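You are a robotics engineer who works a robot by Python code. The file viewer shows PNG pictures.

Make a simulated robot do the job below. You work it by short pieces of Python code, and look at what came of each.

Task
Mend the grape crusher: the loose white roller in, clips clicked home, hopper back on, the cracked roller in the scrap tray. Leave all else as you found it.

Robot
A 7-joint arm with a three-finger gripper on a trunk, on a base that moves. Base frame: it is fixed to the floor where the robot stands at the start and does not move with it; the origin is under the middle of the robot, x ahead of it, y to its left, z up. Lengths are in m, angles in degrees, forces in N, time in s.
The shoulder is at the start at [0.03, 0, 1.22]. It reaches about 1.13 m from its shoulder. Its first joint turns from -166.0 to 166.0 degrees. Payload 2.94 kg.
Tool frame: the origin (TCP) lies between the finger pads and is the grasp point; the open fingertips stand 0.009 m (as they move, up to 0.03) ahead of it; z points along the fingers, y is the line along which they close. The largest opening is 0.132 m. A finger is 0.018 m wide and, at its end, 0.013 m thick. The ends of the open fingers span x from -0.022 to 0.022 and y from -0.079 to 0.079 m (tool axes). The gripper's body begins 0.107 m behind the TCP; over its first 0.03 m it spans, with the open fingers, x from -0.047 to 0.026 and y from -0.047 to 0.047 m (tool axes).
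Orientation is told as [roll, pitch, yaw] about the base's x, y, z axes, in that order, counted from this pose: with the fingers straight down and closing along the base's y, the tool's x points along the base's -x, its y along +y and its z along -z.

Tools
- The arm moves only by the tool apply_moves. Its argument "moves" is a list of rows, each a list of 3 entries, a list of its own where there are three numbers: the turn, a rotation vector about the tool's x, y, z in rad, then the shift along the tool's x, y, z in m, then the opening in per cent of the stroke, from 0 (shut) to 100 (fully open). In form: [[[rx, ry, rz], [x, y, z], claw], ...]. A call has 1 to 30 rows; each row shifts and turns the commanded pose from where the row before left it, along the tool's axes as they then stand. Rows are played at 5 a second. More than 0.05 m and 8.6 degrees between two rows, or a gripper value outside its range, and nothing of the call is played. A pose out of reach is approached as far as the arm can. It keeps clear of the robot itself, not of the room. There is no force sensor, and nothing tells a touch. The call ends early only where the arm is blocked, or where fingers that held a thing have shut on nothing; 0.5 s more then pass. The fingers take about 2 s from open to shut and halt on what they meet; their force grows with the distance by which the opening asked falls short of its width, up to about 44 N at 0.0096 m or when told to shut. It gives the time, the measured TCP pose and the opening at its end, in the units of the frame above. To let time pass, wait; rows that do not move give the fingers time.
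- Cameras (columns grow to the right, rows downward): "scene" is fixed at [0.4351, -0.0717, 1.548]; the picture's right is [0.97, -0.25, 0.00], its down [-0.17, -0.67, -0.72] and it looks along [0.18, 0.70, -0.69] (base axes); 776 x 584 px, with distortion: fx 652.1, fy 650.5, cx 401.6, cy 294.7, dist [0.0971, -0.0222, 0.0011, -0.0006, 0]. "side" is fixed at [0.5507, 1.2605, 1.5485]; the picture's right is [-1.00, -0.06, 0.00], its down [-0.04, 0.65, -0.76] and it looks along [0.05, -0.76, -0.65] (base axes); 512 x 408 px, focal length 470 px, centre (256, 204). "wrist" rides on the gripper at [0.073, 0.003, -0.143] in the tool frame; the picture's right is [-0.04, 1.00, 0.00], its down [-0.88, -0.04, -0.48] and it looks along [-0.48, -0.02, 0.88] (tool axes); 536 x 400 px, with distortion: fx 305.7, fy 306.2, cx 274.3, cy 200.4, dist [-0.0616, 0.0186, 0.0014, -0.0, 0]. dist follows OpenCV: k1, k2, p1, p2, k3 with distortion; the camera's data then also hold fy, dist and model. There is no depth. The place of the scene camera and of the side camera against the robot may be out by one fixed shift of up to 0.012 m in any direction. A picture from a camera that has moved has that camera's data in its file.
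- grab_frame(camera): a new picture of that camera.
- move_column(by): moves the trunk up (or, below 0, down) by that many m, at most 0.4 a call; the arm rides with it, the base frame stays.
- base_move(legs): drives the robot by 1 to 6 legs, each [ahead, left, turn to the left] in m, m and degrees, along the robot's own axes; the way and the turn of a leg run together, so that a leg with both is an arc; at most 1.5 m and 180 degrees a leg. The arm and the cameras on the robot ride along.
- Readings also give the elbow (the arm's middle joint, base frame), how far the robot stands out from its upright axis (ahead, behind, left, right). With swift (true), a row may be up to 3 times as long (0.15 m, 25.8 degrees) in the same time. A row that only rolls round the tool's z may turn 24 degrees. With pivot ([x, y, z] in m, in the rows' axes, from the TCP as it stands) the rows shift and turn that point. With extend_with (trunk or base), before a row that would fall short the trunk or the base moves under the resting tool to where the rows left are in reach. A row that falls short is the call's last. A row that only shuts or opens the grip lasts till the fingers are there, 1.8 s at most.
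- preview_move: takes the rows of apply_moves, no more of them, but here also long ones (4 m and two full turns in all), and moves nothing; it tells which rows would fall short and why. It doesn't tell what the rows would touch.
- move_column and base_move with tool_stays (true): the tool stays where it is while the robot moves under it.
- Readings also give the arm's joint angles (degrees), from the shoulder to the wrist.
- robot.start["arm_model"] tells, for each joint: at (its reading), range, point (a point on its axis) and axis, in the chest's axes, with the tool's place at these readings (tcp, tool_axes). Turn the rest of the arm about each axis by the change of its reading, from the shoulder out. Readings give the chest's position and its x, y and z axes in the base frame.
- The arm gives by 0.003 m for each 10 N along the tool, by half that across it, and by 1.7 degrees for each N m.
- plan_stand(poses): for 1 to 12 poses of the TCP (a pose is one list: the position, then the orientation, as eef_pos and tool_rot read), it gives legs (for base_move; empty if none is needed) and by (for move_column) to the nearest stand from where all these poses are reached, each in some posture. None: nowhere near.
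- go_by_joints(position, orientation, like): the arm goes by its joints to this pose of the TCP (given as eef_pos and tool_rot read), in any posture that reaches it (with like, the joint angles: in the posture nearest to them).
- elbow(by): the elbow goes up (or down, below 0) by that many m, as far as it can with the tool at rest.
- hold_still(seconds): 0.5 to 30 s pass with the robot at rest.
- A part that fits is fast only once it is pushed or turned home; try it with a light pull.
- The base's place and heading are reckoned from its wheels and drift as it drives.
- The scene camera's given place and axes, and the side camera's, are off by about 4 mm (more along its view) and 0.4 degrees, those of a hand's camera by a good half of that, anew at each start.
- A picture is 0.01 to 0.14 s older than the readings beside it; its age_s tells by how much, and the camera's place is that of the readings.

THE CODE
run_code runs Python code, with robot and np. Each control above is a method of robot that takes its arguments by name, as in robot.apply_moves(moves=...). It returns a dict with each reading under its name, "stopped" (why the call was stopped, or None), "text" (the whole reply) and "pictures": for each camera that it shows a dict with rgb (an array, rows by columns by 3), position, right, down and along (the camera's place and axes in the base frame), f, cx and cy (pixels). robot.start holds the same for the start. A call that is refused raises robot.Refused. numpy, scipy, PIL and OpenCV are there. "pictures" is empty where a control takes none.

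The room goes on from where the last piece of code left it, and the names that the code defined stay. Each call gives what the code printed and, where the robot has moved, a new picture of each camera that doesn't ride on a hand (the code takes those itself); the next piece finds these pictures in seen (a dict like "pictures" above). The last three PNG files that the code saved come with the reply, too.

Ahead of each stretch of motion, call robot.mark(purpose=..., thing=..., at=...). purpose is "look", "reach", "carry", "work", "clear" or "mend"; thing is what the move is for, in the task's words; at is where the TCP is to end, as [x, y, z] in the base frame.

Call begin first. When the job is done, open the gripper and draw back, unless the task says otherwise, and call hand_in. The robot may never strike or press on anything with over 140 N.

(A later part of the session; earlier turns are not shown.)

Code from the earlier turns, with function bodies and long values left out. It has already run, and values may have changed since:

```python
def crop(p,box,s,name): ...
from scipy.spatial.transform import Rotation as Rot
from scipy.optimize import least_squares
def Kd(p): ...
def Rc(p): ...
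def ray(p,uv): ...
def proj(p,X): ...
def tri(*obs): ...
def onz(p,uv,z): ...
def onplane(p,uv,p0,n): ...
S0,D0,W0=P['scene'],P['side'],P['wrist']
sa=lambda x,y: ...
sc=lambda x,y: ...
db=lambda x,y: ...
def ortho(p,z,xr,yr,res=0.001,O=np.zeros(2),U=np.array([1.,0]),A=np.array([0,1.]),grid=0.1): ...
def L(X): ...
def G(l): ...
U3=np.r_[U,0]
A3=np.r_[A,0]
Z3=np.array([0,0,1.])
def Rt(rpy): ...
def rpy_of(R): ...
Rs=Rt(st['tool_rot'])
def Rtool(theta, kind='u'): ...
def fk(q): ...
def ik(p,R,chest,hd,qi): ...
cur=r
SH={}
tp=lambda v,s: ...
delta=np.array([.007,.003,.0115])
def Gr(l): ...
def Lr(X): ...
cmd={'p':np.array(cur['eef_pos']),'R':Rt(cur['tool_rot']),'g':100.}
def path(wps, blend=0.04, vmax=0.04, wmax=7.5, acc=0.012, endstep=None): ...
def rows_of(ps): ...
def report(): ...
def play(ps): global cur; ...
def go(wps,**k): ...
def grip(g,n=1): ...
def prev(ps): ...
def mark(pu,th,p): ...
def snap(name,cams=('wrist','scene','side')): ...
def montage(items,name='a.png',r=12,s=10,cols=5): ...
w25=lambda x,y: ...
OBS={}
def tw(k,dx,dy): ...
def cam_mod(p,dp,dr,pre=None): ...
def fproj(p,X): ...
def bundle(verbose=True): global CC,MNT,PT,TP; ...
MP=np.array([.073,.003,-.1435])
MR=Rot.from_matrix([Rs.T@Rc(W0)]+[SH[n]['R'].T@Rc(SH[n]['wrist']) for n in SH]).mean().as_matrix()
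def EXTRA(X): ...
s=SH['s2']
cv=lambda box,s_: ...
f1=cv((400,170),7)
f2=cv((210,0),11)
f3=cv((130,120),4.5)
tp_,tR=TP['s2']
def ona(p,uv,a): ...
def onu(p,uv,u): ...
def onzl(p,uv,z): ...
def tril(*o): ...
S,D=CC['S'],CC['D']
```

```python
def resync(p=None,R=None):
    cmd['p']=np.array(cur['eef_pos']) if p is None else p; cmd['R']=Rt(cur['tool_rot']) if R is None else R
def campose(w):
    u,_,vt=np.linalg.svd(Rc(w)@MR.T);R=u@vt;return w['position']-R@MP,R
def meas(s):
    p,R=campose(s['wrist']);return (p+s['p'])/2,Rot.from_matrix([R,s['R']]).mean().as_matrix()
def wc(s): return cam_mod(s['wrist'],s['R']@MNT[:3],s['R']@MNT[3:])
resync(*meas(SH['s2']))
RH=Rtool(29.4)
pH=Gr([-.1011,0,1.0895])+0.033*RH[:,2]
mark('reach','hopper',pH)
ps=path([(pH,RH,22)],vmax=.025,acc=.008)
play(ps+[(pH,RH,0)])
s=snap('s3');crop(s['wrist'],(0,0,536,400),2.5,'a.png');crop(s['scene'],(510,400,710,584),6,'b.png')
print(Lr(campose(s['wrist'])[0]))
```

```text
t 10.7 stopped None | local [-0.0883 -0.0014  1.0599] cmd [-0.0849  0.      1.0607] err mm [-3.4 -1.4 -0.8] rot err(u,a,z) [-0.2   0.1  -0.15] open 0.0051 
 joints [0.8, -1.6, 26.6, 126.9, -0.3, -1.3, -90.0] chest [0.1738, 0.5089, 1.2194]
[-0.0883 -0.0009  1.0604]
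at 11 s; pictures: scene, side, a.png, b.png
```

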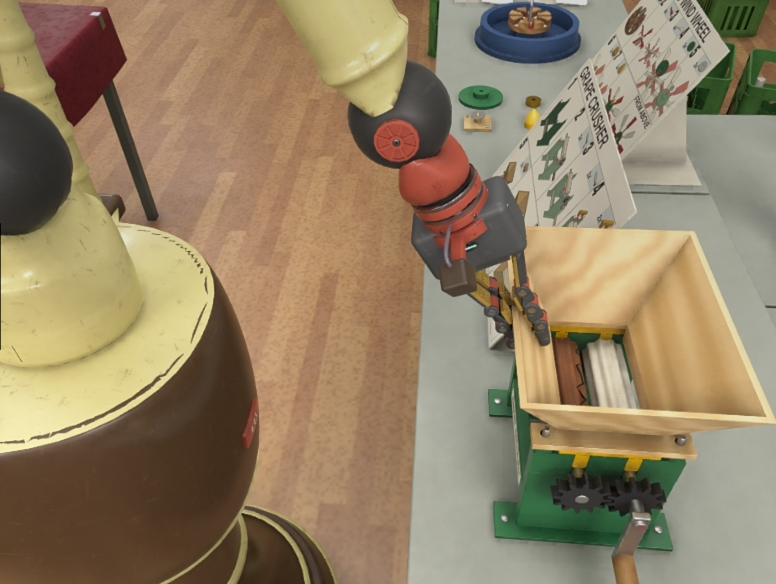

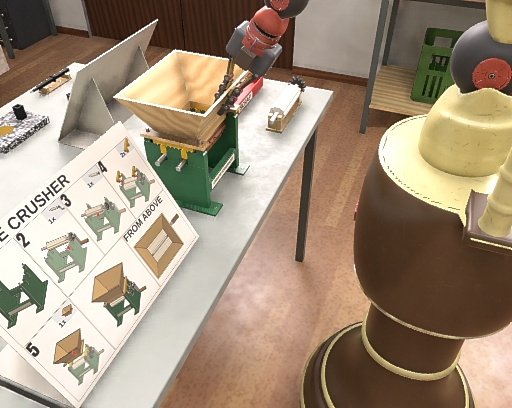

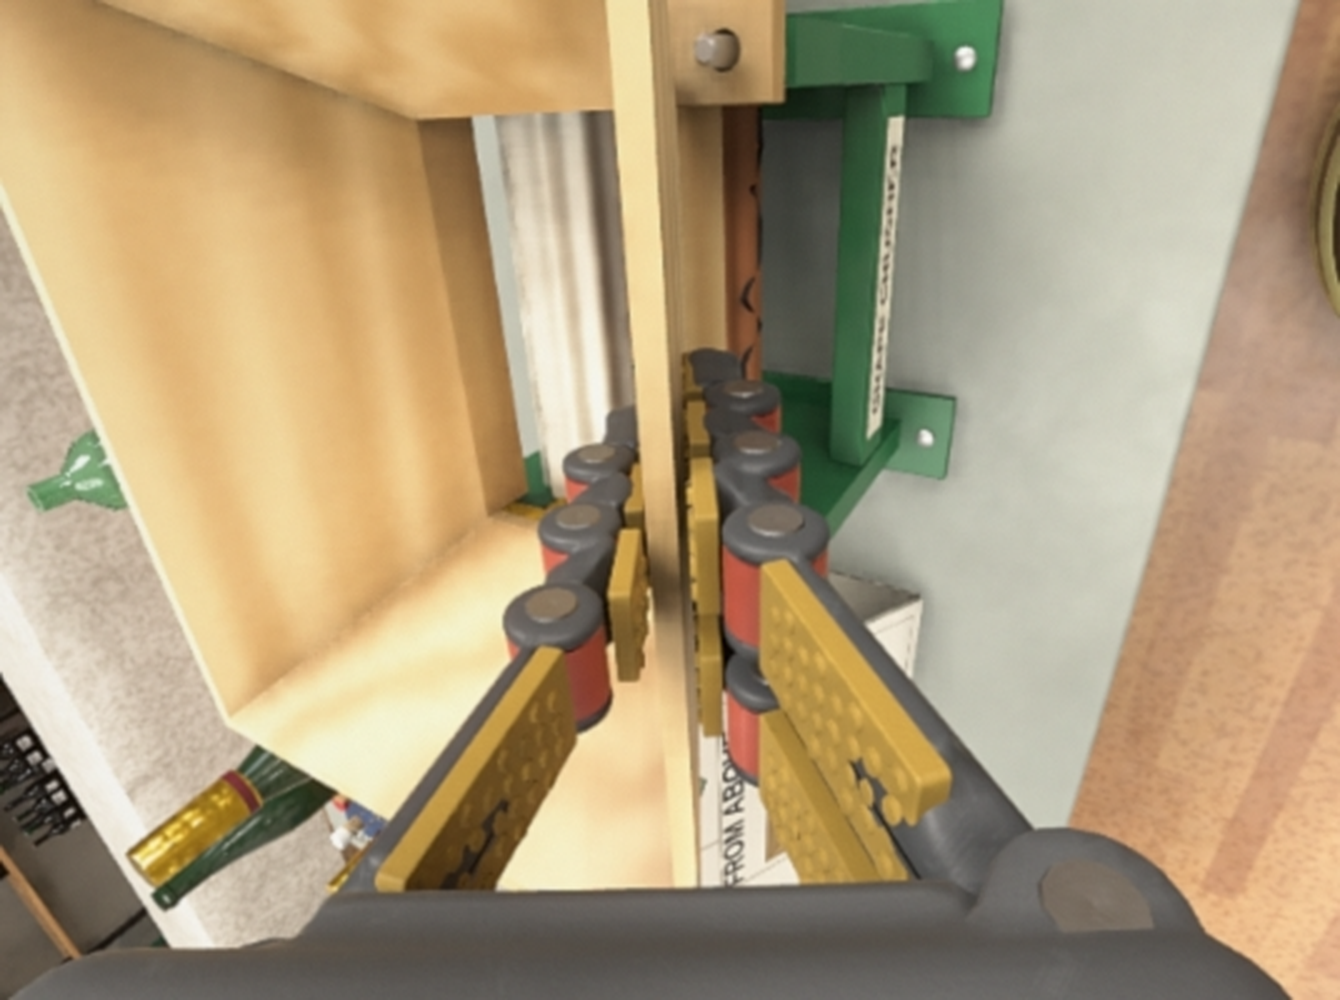

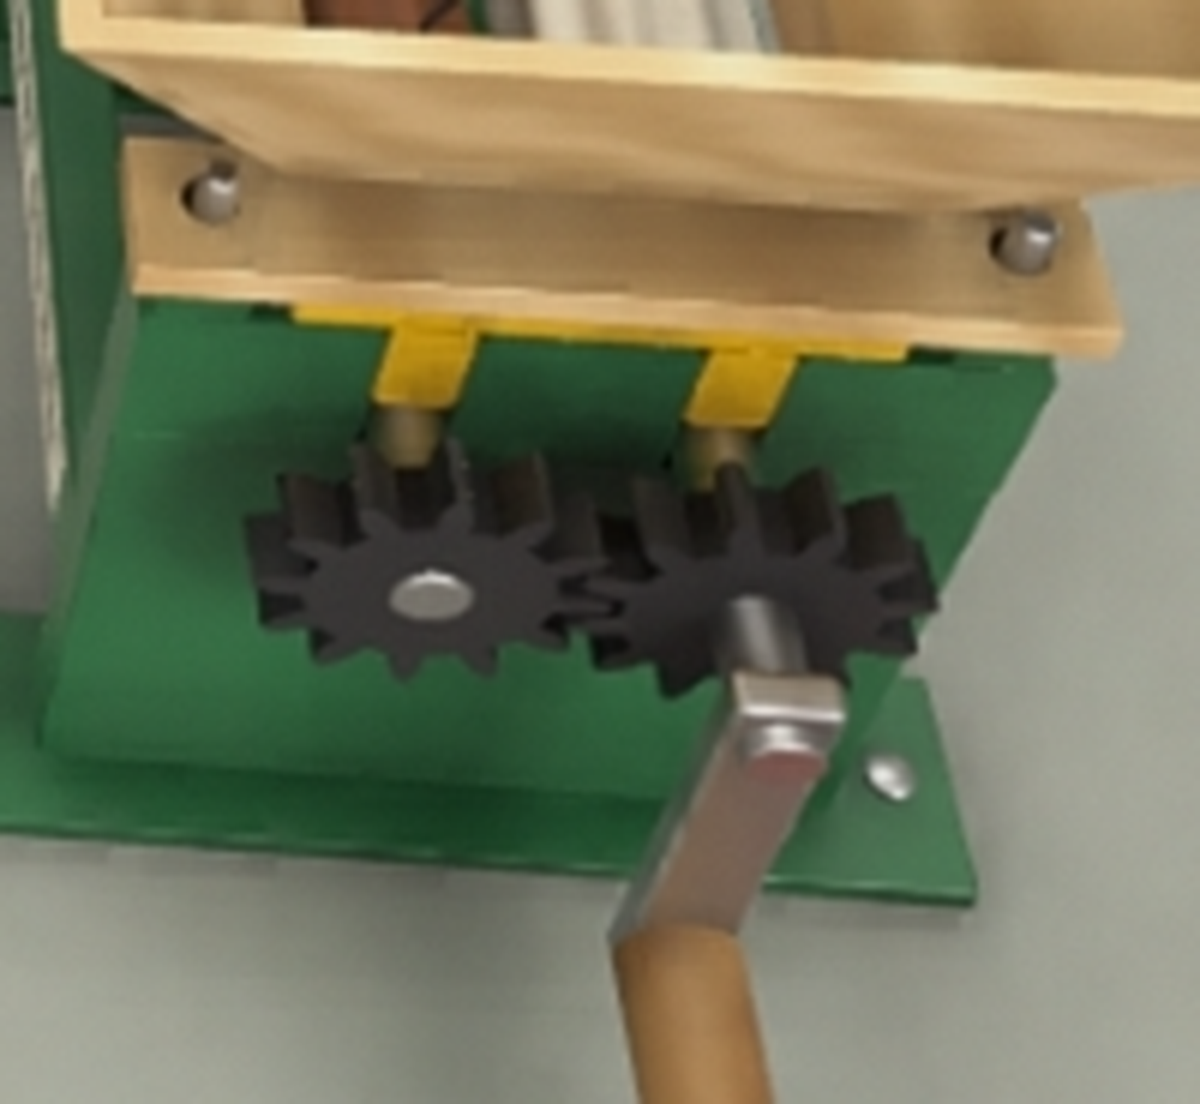

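```python
OBS['screw-y-x','s3']=w25(965,58);OBS['screw+y-x','s3']=w25(926,437);OBS['foot3','s3']=w25(991,116);OBS['foot2','s3']=w25(954,396);OBS['foot+y-x corner','s3']=w25(945,478);OBS['card corner','s3']=w25(923,597)
bundle(False);S,D=CC['S'],CC['D'];W=CC['s3']
print('tool',Lr(TP['s3'][0]),np.c_[U3,A3,Z3].T@Rot.from_matrix(TP['s3'][1]@cmd['R'].T).as_rotvec(degrees=True))
tp_,tR=TP['s3']
def ontool(W,TPn,uv,x): return TPn[1].T@(onplane(W,uv,TPn[0]+TPn[1][:,0]*x,TPn[1][:,0])-TPn[0])
print([ontool(W,TP['s3'],w25(*uv),x) for uv,x in [((551,604),.009),((775,519),.022),((596,453),.009),((742,388),.022)]])
print('far skirt',onu(W,w25(417,120),.0432),onu(W,w25(472,115),.0432),onu(W,w25(488,512),.0432),onu(W,w25(526,497),.0432))
print('near skirt',onu(W,w25(722,110),-.051),onu(W,w25(726,340),-.051),onu(CC['s2'],w25(721,100),-.05),onu(CC['s2'],w25(725,420),-.05))
print('foot edge',ona(S,sc(975,892),-.1068),ona(S,sc(972,906),-.1068),'flange',ona(S,sc(1128,330),-.099),ona(S,sc(1117,357),-.099))
print('table ends',onzl(D,(298/4,250/4),.81),onzl(D,(1333/4,366/4),.81),onzl(D,(1060/4,314/4),.81))
print('gap',onzl(S,(766,306),.81),onzl(CC['s2'],w25(308,485),.81),onzl(CC['s2'],w25(240,462),.81))
print('flask tip',tril((CC['s2'],w25(105,438)),(W,w25(35,497))))
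```

```text
rms px 0.22463202390070552 common [-0.0067 -0.0021 -0.0072] -0.1712079710055414 mount [ 0.0019  0.0031 -0.0003] [ 0.0174 -0.191  -0.0337]
S [-0.0001 -0.0005 -0.0008] [-0.1726  0.2137 -0.0785] D [-0.0001  0.0005  0.0007] [0.171  0.3632 0.0342]
tool res [[0.1, -1.0], [0.4, 0.3], [0.3, -0.9], [-0.5, 1.4], [0.1, -0.4], [0.1, -0.3], [-0.1, -0.5], [-0.1, -0.4]]
tool [-0.0879 -0.0006  1.0606] [-0.0683  0.0898 -0.1448]
[array([ 0.009 , -0.0169, -0.0521]), array([ 0.022 ,  0.0159, -0.052 ]), array([ 0.009 , -0.0158,  0.0006]), array([0.022 , 0.0147, 0.0005])]
far skirt [ 0.0432 -0.073   0.9917] [ 0.0432 -0.0733  0.9666] [0.0432 0.0703 0.992 ] [0.0432 0.0746 0.9692]
near skirt [-0.051  -0.0712  0.9621] [-0.051  -0.0021  0.9628] [-0.05   -0.0712  0.962 ] [-0.05    0.0712  0.9627]
foot edge [ 0.0985 -0.1068  0.8136] [ 0.0994 -0.1068  0.808 ] flange [ 0.0773 -0.099   0.9909] [ 0.0779 -0.099   0.983 ]
table ends [ 0.7354 -0.463   0.81  ] [-0.2053 -0.6002  0.81  ] [ 0.0398 -0.6044  0.81  ]
gap [0.337  0.3018 0.81  ] [0.5801 0.3188 0.81  ] [0.7152 0.3156 0.81  ]
flask tip (array([0.6394, 0.2047, 0.9693]), [0.0017, 0.0017])
at 11 s; pictures: none, as the robot has not moved
```

```python
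crop(S0,(640,120,776,420),4,'a.png')
print('edge',[onzl(S,uv,.809) for uv in [(765,306),(sa(780,0)),(sa(975,385))]])
W0c=cam_mod(W0,Rs@MNT[:3],Rs@MNT[3:])
# register the start wrist picture on the crusher feet
ob={'screw-y-x':(509/2.5-.5,200+215/2.5-.5),'screw+y-x':(707/2.5-.5,200+256/2.5-.5),'card corner':(819/2.5-.5,200+271/2.5-.5),'foot-y-x corner':(486/2.5-.5,200+198/2.5-.5),'foot+y-x corner':(735/2.5-.5,200+248/2.5-.5)}
so=least_squares(lambda x:np.r_[np.ravel([fproj(cam_mod(W0c,np.zeros(3),np.zeros(3),np.r_[x[:2],0,x[2]]),PT[k])-v for k,v in ob.items()]),x/[.01,.01,.01]],np.zeros(3));print(so.x,so.fun)
W0r=cam_mod(W0c,np.zeros(3),np.zeros(3),np.r_[so.x[:2],0,so.x[2]])
f=cv((0,200),2.5)
print('tray +a corners',onzl(W0r,f(331,276),.81),onzl(W0r,f(327,378),.812),onzl(W0r,f(310,411),.84))
print('tray -a corner',onzl(D,db(814,285),.81),onzl(D,db(816,222),.84))
print('crank',tril((W0r,f(412,335)),(S,sc(678,950))),onzl(W0r,f(332,325),.88))
print('back card',onzl(D,(312/4,288/4),.99),onzl(D,(630/4,77/4),.99),onzl(D,(233/4,566/4),.73))
s1=SH['s1'];crop(s1['side'],(220,60,380,220),7,'b.png');crop(SH['s3']['scene'],(380,130,560,360),5,'c.png')
```

```text
edge [array([0.3363, 0.3028, 0.809 ]), array([0.336 , 0.5873, 0.809 ]), array([0.3397, 0.2729, 0.809 ])]
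[ 0.0003 -0.0074  0.0017] [-0.0048  0.1836  0.0598  0.0003 -0.3022 -0.641  -0.1504 -0.176   0.237   0.6361  0.0268 -0.7399  0.173 ]
tray +a corners [ 0.0346 -0.2283  0.81  ] [ 0.1816 -0.226   0.812 ] [ 0.1943 -0.2308  0.84  ]
tray -a corner [ 0.0273 -0.5448  0.81  ] [ 0.0382 -0.5759  0.84  ]
crank (array([ 0.0281, -0.1425,  0.8567]), [0.0005, 0.0005]) [ 0.0029 -0.2012  0.88  ]
back card [ 0.394  -0.1037  0.99  ] [ 0.399 -0.531  0.99 ] [ 0.5457 -0.105   0.73  ]
at 11 s; pictures: a.png, b.png, c.png
```

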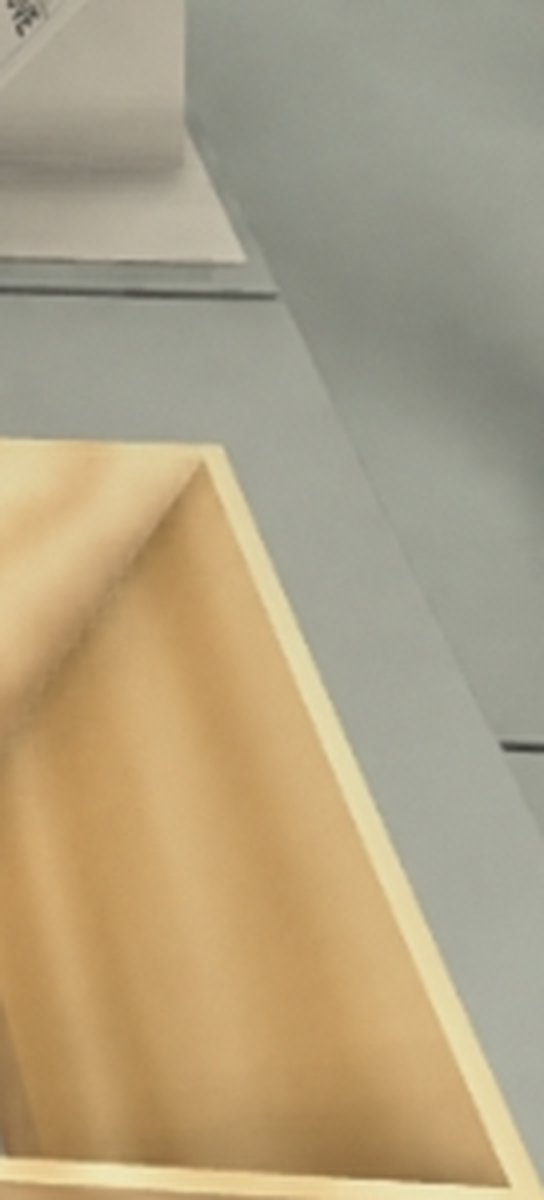

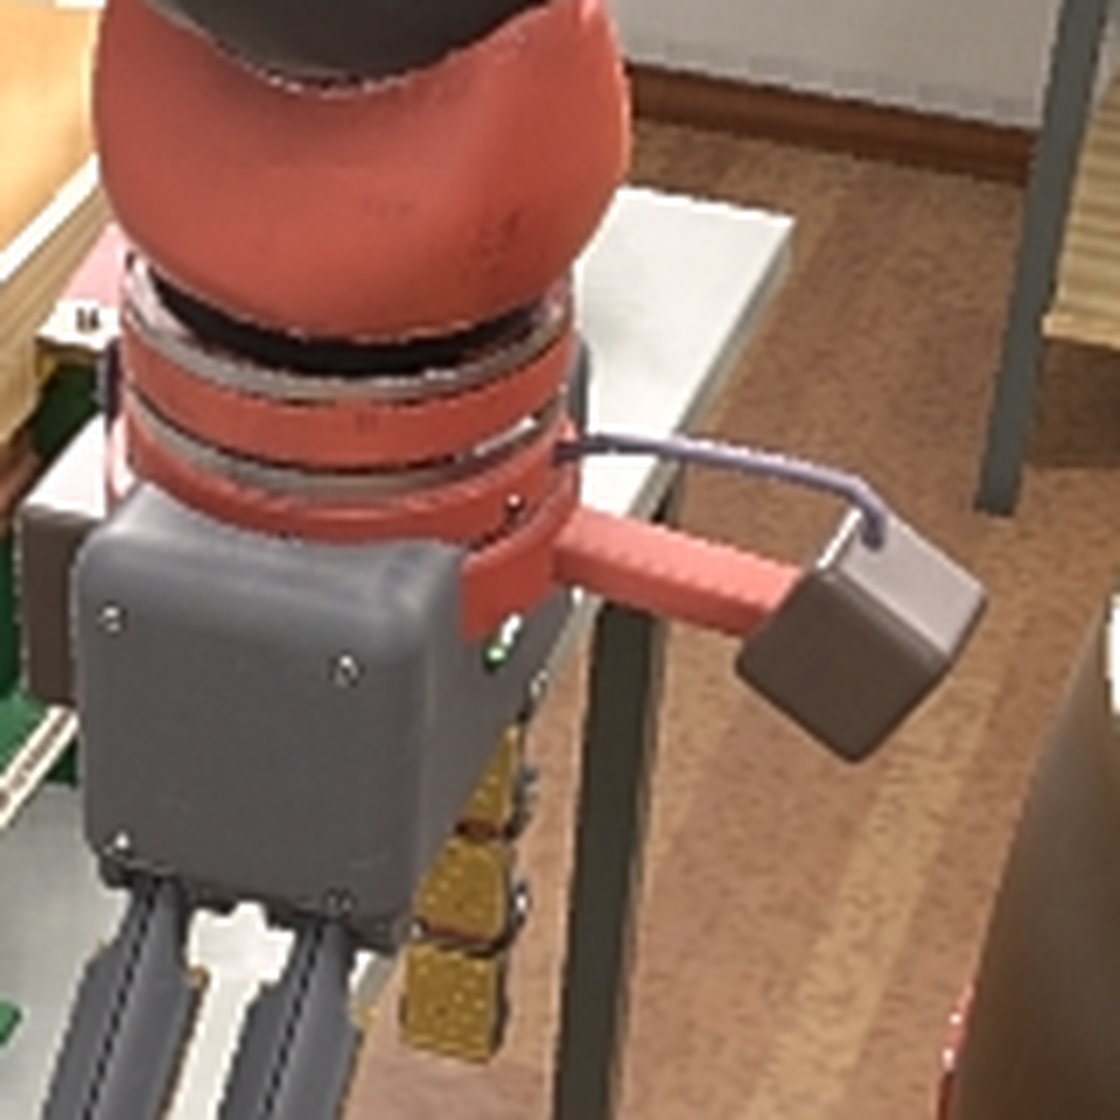

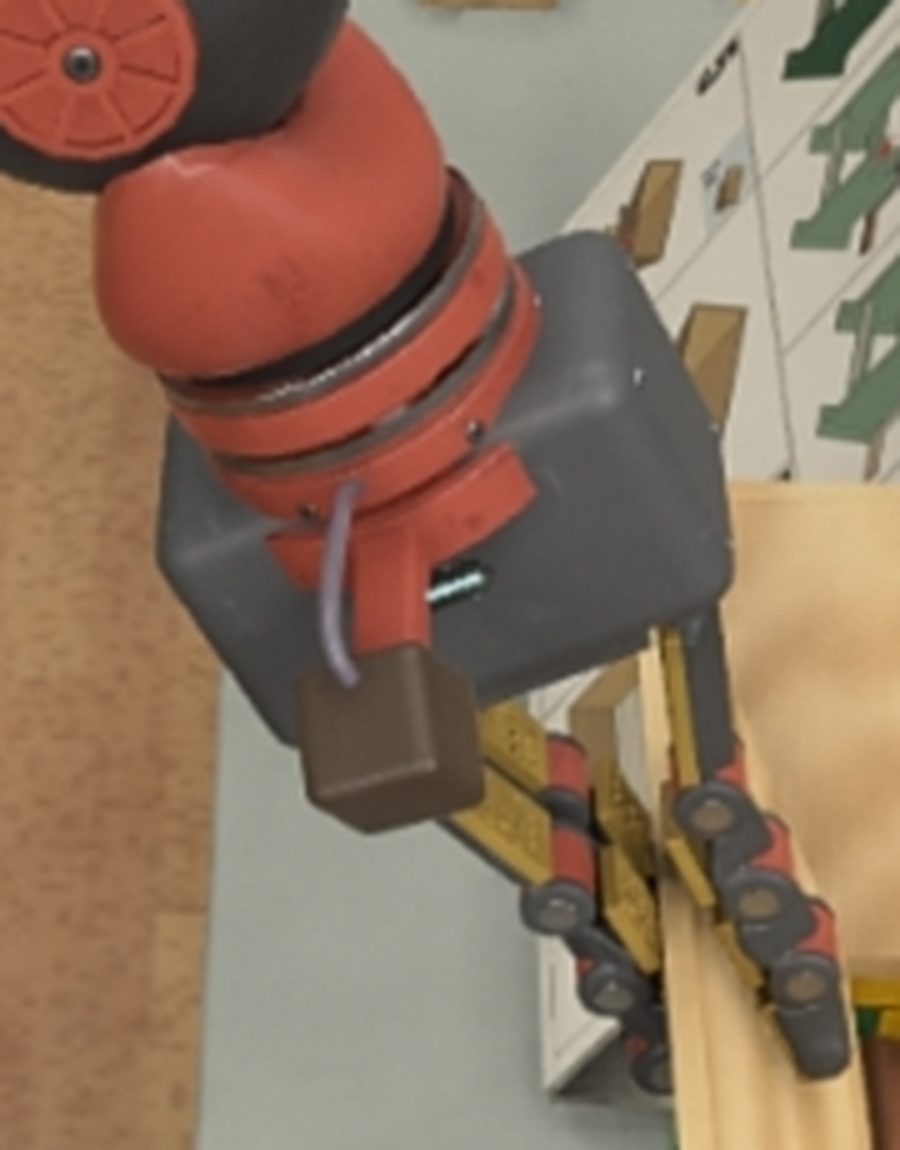

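```python
pPark=pH+0.263*U3+0.015*A3-0.155*Z3
mark('carry','hopper',pPark)
go([(pH+0.055*Z3,RH,0)],vmax=.014,acc=.004,endstep=.007)
s=snap('s4');crop(s['wrist'],(0,0,536,400),2.5,'a.png');crop(s['scene'],(510,360,730,544),5.5,'b.png')
print(Lr(campose(s['wrist'])[0]))
```

```text
t 12.3 stopped None | local [-0.0851 -0.0015  1.1139] cmd [-0.0849  0.      1.1157] err mm [-0.2 -1.5 -1.8] rot err(u,a,z) [-0.2   0.5  -0.25] open 0.0051 
 joints [0.9, -5.9, 22.3, 126.7, 0.6, 7.9, -91.0] chest [0.1737, 0.5088, 1.2193]
[-0.0854 -0.0017  1.1152]
at 12 s; pictures: scene, side, a.png, b.png
```

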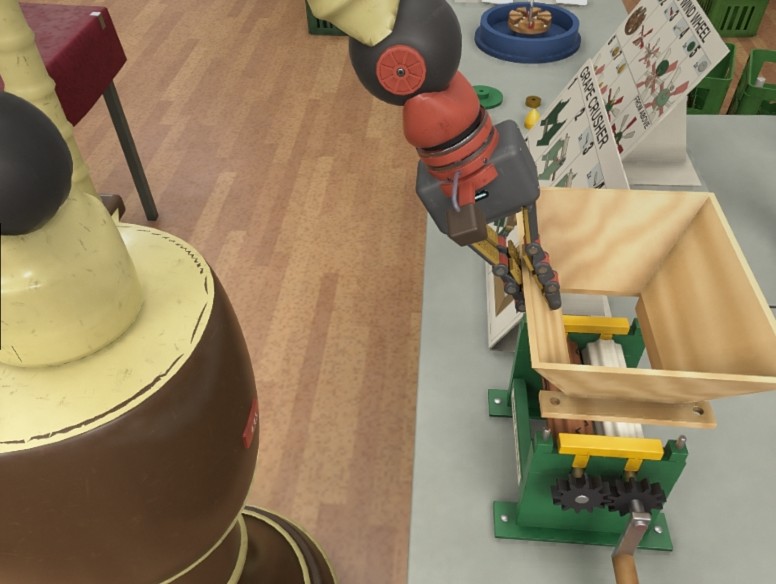

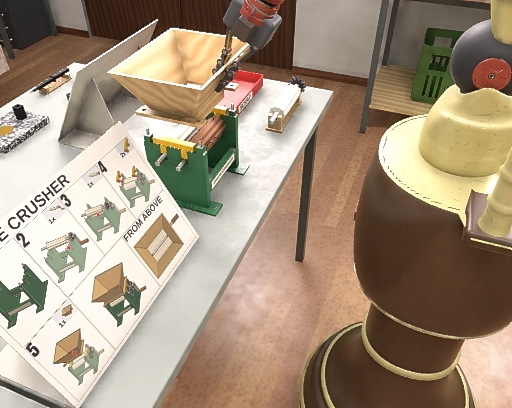

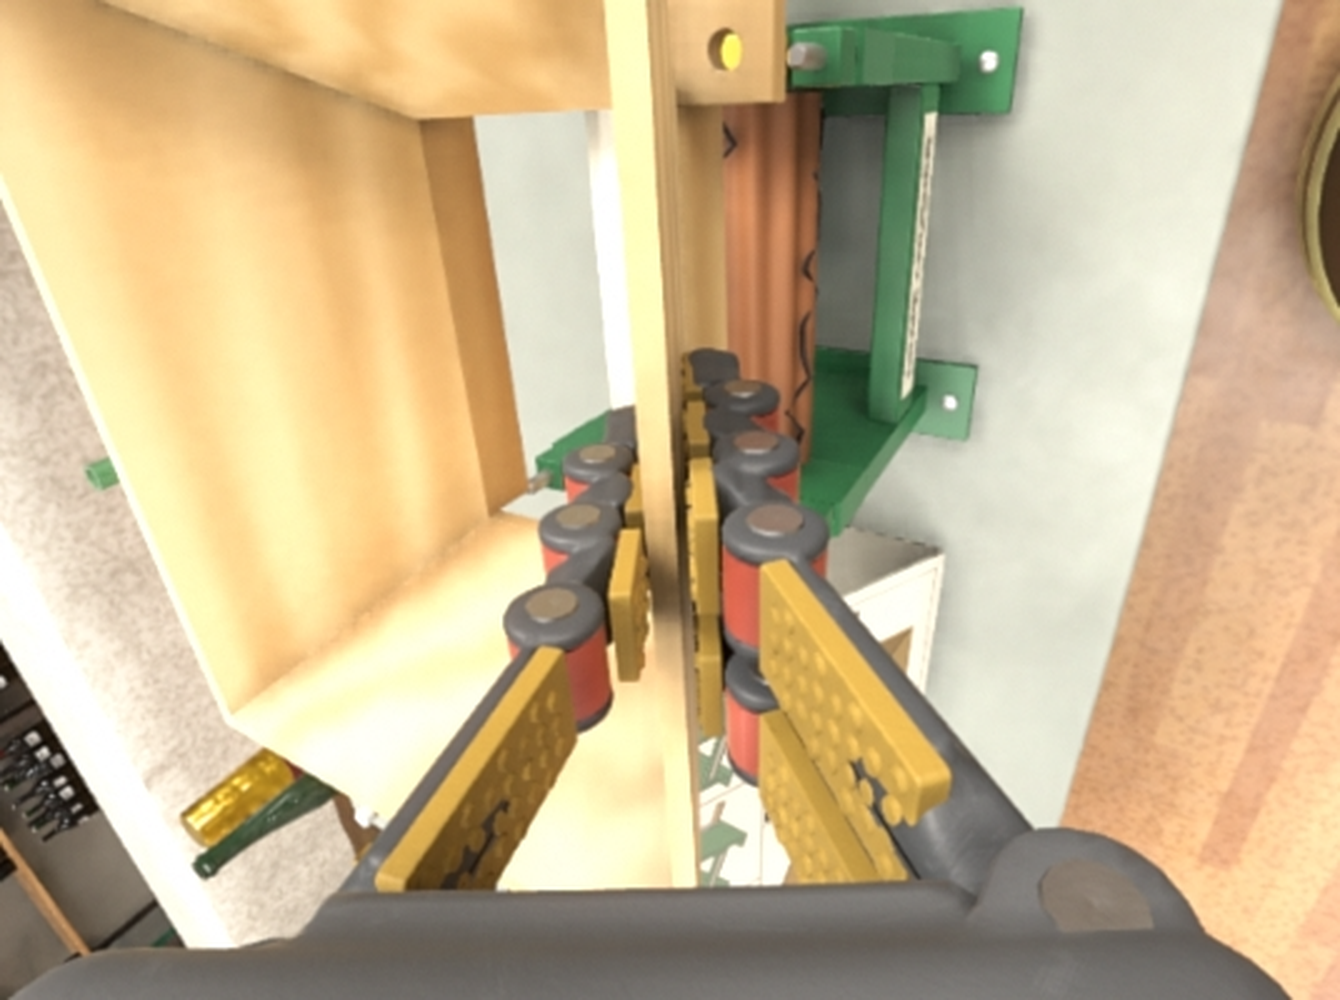

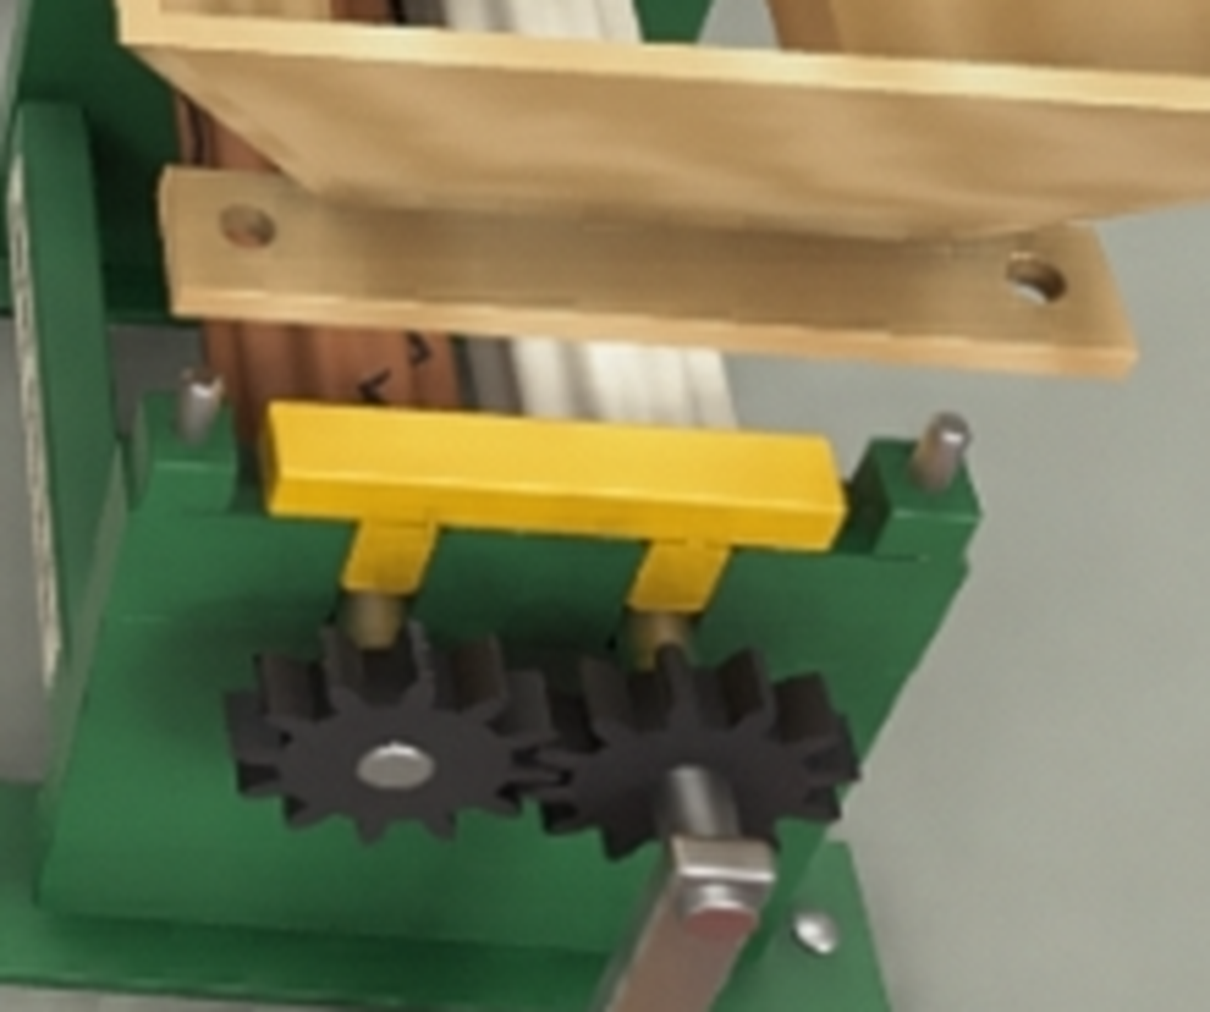

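```python
ps=path([(pPark+0.215*Z3,RH,0),(pPark+0.012*Z3,RH,0)],blend=.06,vmax=.035,acc=.01,endstep=.008)
prev(ps);play(ps)
s=snap('s5');crop(s['wrist'],(0,0,536,400),2.5,'a.png');crop(s['scene'],(636,400,776,560),7,'b.png');crop(SH['s4']['side'],(120,80,250,170),9,'c.png')
print(Lr(campose(s['wrist'])[0]))
```

```text
17 every row is in reach
t 16.2 stopped None | local [0.1753 0.0131 0.9143] cmd [0.1781 0.015  0.9177] err mm [-2.8 -1.9 -3.4] rot err(u,a,z) [-0.1   0.2  -0.35] open 0.0051 
 joints [-0.7, 37.6, 24.9, 83.8, -9.7, 4.2, -79.2] chest [0.1784, 0.5074, 1.219]
[0.1754 0.0144 0.9157]
at 16 s; pictures: scene, side, a.png, b.png, c.png
```

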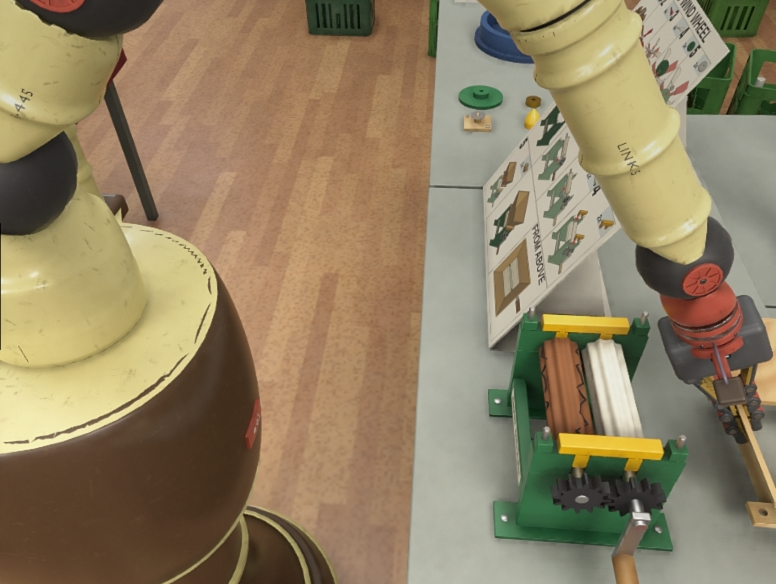

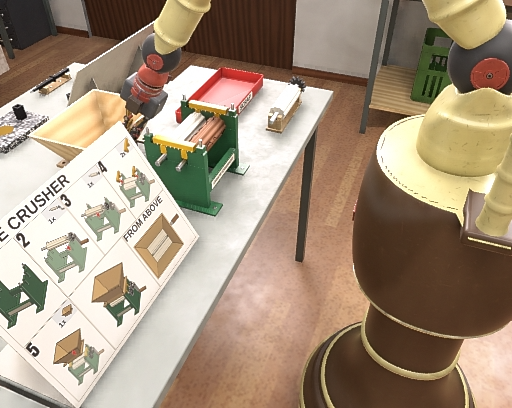

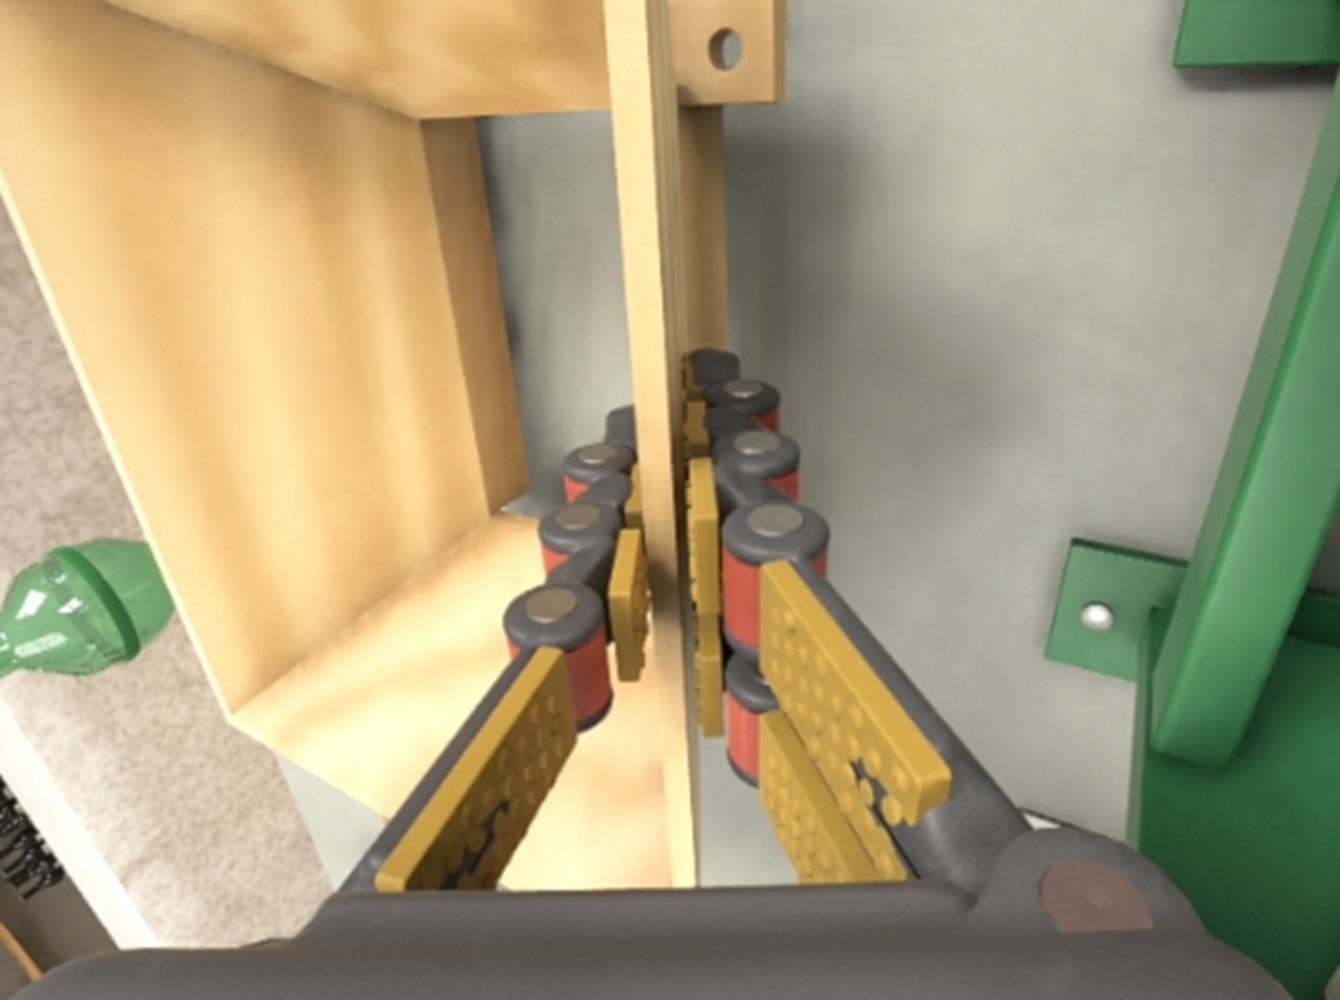

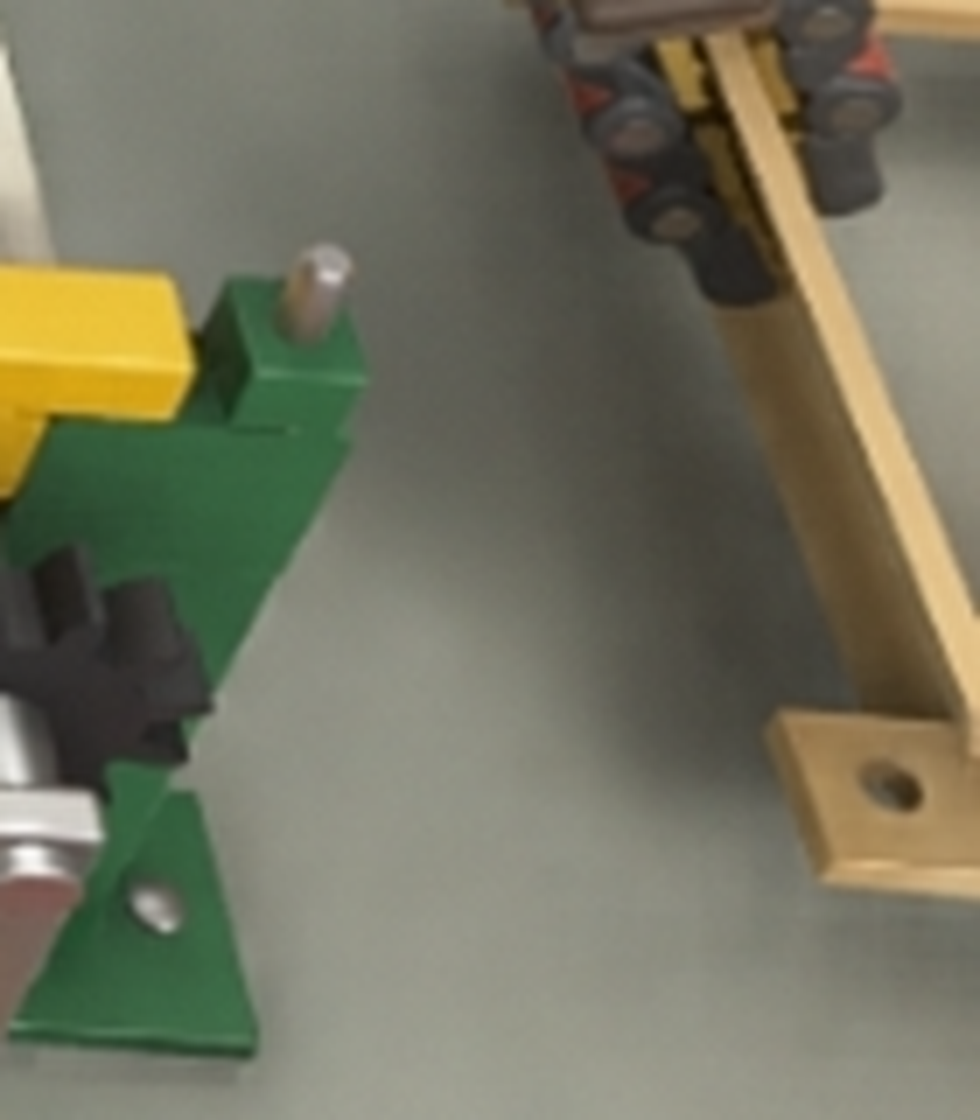

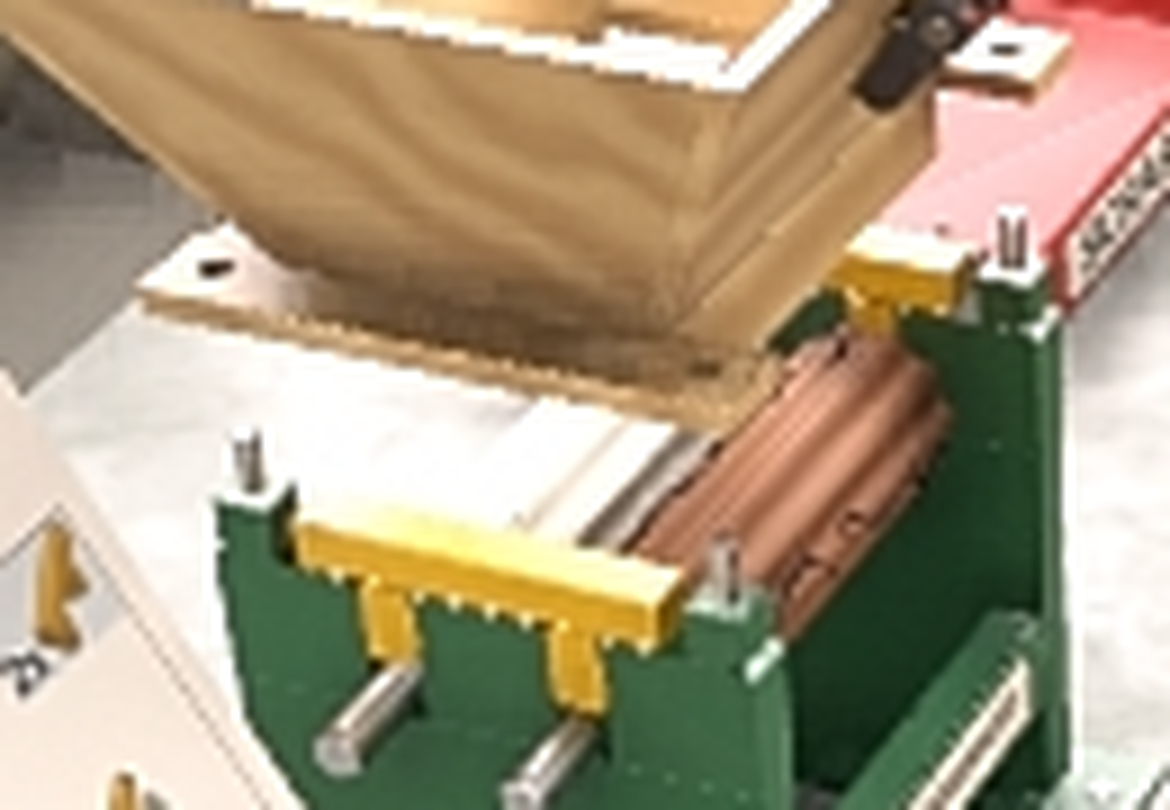

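```python
fb=cv((636,400),7)
OBS['screw-y-x','s4']=w25(989,61);OBS['screw+y-x','s4']=w25(950,401);OBS['foot3','s4']=w25(1011,114);OBS['foot-y-x corner','s4']=w25(1023,8);OBS['foot2','s4']=w25(977,364);OBS['foot+y-x corner','s4']=w25(968,440);OBS['card corner','s4']=w25(944,552)
OBS['footF3','s5']=w25(1175,64);OBS['footF3','S']=fb(196,792)
bundle(False);S,D=CC['S'],CC['D'];W=CC['s5']
print(Lr(PT['footF3']),onzl(W,w25(1072,541),.8137),onzl(W,w25(1046,657),.8137),onzl(W,w25(1097,616),.8159))
print('flange corner',tril((S,fb(781,711)),(W,w25(776,103))),'hole',tril((S,fb(892,786)),(W,w25(724,49))))
for z in(.812,.818,.824): print(z,onzl(S,fb(860,712),z),onzl(S,fb(714,315),z),onzl(W,w25(723,110),z),onzl(W,w25(727,340),z))
fc=cv((120,80),9)
print(ona(D,fc(937,152),-.0735),ona(D,fc(937,88),-.0735))
s=SH['s5'];crop(s['scene'],(505,295,695,525),5,'a.png');crop(s['side'],(180,55,320,145),9,'b.png')
```

```text
rms px 0.24496993514755833 common [-0.0066 -0.002  -0.0085] -0.18908588139192647 mount [ 0.0021  0.003  -0.0001] [ 0.014  -0.2752 -0.0326]
S [ 0.0001  0.0003 -0.001 ] [-0.1092  0.2187 -0.0686] D [-0.0003 -0.0003  0.0009] [0.1216 0.3404 0.0002]
tool res [[0.1, -1.0], [0.4, 0.3], [0.4, -0.9], [-0.5, 1.4], [0.1, -0.4], [0.1, -0.3], [-0.2, -0.3], [-0.0, -0.4]]
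[ 0.0978 -0.0638  0.8149] [0.0982 0.0634 0.8137] [0.098  0.1082 0.8137] [0.0866 0.0863 0.8159]
flange corner (array([ 0.1834, -0.058 ,  0.8443]), [0.0, 0.0]) hole (array([ 0.1961, -0.0706,  0.8458]), [0.0005, 0.0005])
0.812 [ 0.2132 -0.0382  0.812 ] [0.2142 0.0401 0.812 ] [ 0.2144 -0.0563  0.812 ] [0.2148 0.0145 0.812 ]
0.818 [ 0.21   -0.0417  0.818 ] [0.2109 0.036  0.818 ] [ 0.2114 -0.0564  0.818 ] [0.2118 0.0126 0.818 ]
0.824 [ 0.2067 -0.0452  0.824 ] [0.2077 0.0318 0.824 ] [ 0.2083 -0.0565  0.824 ] [0.2088 0.0106 0.824 ]
[-0.0513 -0.0735  1.0214] [-0.0521 -0.0735  1.0397]
at 16 s; pictures: a.png, b.png
```

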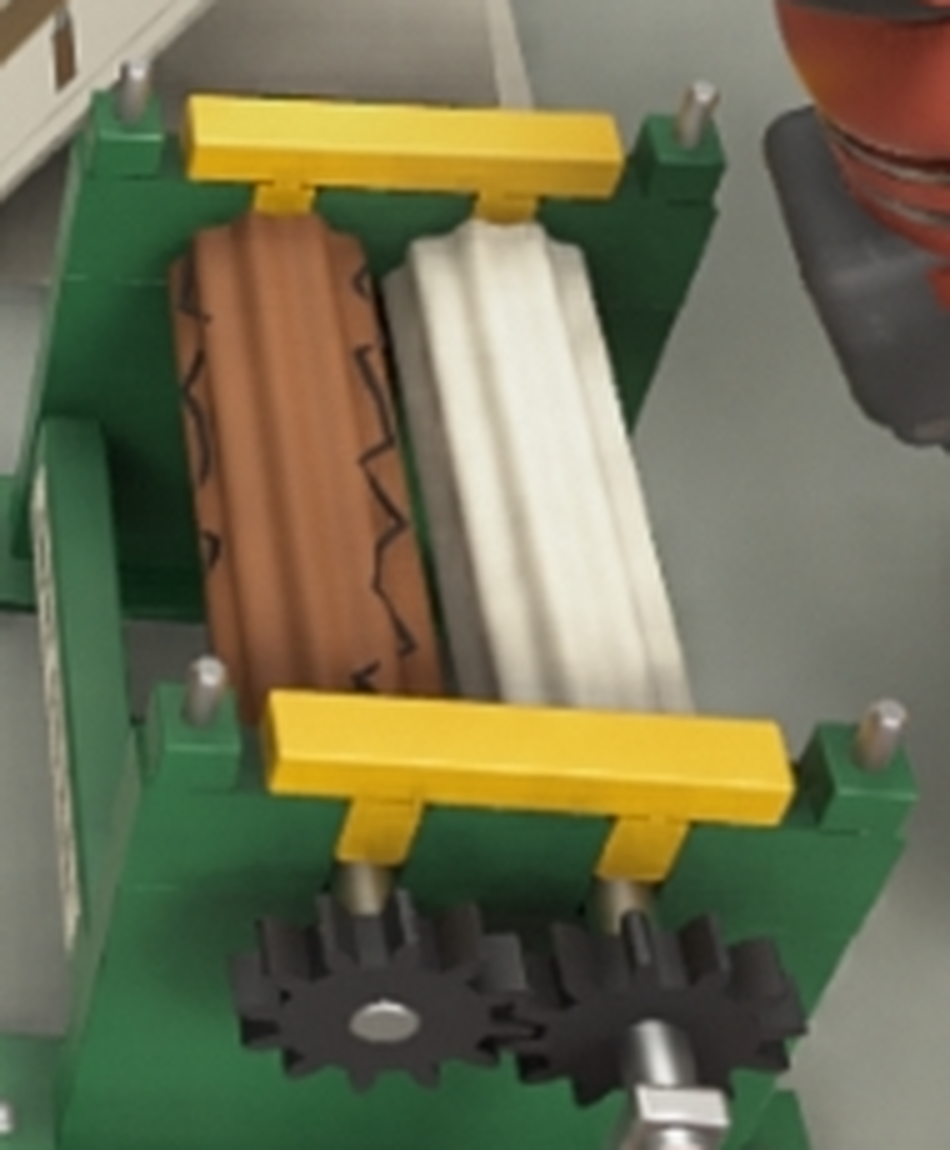

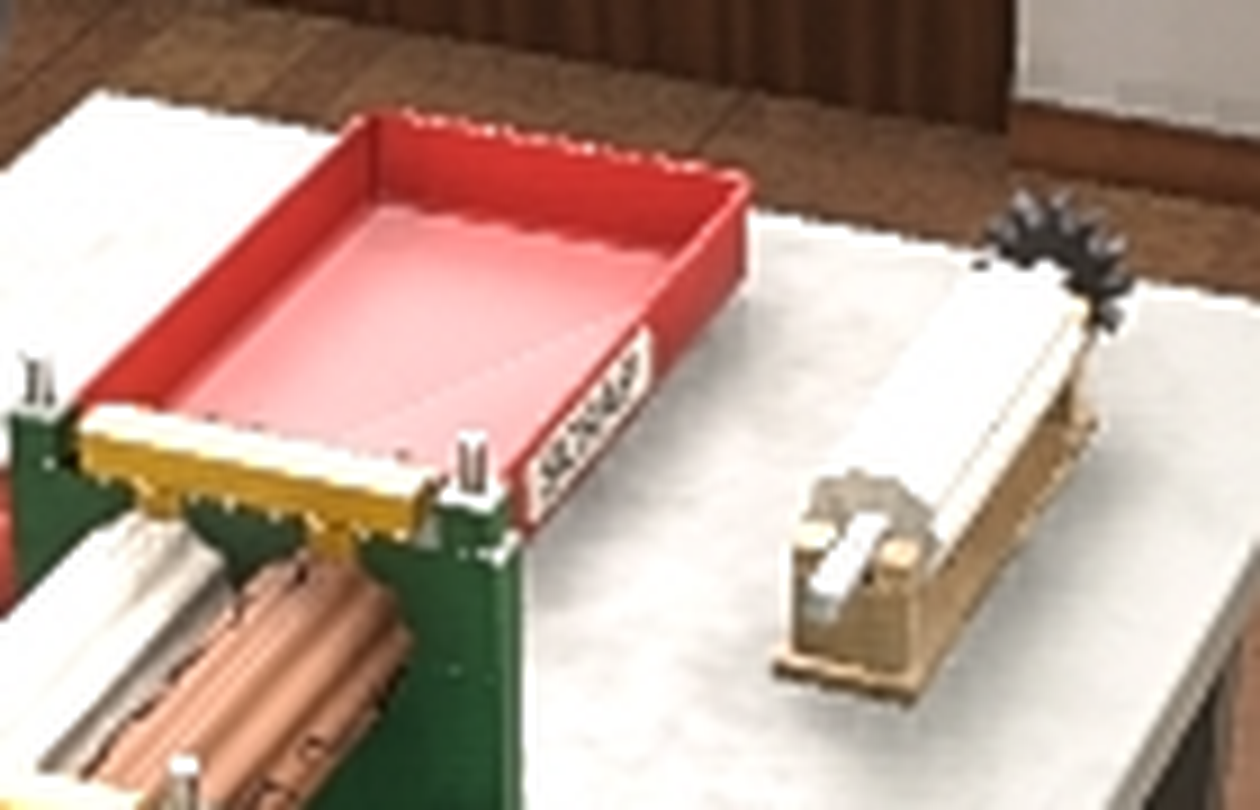

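```python
go([(cmd['p']-0.0115*Z3,RH,0)],vmax=.005,acc=.003)
s=snap('s6');crop(s['wrist'],(0,0,536,400),2.5,'a.png');crop(s['scene'],(636,400,776,560),7,'b.png')
print(Lr(campose(s['wrist'])[0]))
fa=cv((505,295),5);fs=cv((180,55),9)
for z in(.981,.983):
  print(z,'near',[onzl(S,fa(*uv),z)[:2] for uv in[(270,690),(779,721),(795,787),(277,762)]])
  print(z,'far',[onzl(S,fa(*uv),z)[:2] for uv in[(190,95),(611,115),(624,160),(194,142)]])
  print(z,'posts',[onzl(S,fa(*uv),z)[:2] for uv in[(160,752),(238,756),(917,798),(818,724),(97,133),(722,167),(645,115)]])
print('clip bottom',ona(S,fa(269,794),-.0945),ona(S,fa(779,824),-.0945),ona(S,fa(189,179),.0755),ona(S,fa(613,196),.0755))
print('clip corners',tril((S,fa(190,95)),(D,fc(660,605))),tril((S,fa(611,115)),(D,fc(297,530))),tril((S,fa(270,690)),(D,fs(415,497))),tril((S,fa(779,721)),(D,fs(80,430))))
print('legs',[ona(S,fa(*uv),-.092) for uv in[(336,860),(405,864),(597,877),(665,881),(353,797),(424,801)]])
```

```text
t 17.4 stopped None | local [0.1745 0.0123 0.9027] cmd [0.1781 0.015  0.9062] err mm [-3.6 -2.7 -3.5] rot err(u,a,z) [-0.2   0.1  -0.15] open 0.0051 
 joints [-0.6, 38.0, 26.5, 82.5, -11.9, 3.4, -77.1] chest [0.1782, 0.5075, 1.219]
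[0.1746 0.0125 0.9043]
0.981 near [array([-0.0506, -0.0759]), array([ 0.0496, -0.076 ]), array([ 0.0492, -0.0913]), array([-0.0512, -0.093 ])]
0.981 far [array([-0.05  ,  0.0948]), array([0.049, 0.094]), array([0.0492, 0.0791]), array([-0.0506,  0.0789])]
0.981 posts [array([-0.0742, -0.0922]), array([-0.0588, -0.0921]), array([ 0.072, -0.092]), array([ 0.0571, -0.0761]), array([-0.0734,  0.0805]), array([0.0713, 0.0783]), array([0.057 , 0.0945])]
0.983 near [array([-0.051 , -0.0773]), array([ 0.0488, -0.0774]), array([ 0.0483, -0.0926]), array([-0.0517, -0.0943])]
0.983 far [array([-0.0505,  0.0928]), array([0.0482, 0.092 ]), array([0.0484, 0.0772]), array([-0.0511,  0.077 ])]
0.983 posts [array([-0.0746, -0.0936]), array([-0.0592, -0.0934]), array([ 0.0711, -0.0933]), array([ 0.0563, -0.0775]), array([-0.0738,  0.0786]), array([0.0704, 0.0763]), array([0.0561, 0.0925])]
clip bottom [-0.0515 -0.0945  0.9719] [ 0.0475 -0.0945  0.9727] [-0.0508  0.0755  0.9717] [0.048  0.0755 0.9723]
clip corners (array([-0.0512,  0.0919,  0.9836]), [0.0005, 0.0005]) (array([0.0481, 0.0929, 0.9816]), [0.0006, 0.0006]) (array([-0.052 , -0.0784,  0.984 ]), [0.0007, 0.0007]) (array([ 0.0479, -0.0782,  0.9837]), [0.0005, 0.0005])
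legs [array([-0.0335, -0.092 ,  0.9453]), array([-0.0196, -0.092 ,  0.9455]), array([ 0.019 , -0.092 ,  0.9453]), array([ 0.0325, -0.092 ,  0.9455]), array([-0.0341, -0.092 ,  0.9688]), array([-0.0201, -0.092 ,  0.9689])]
at 17 s; pictures: scene, side, a.png, b.png
```

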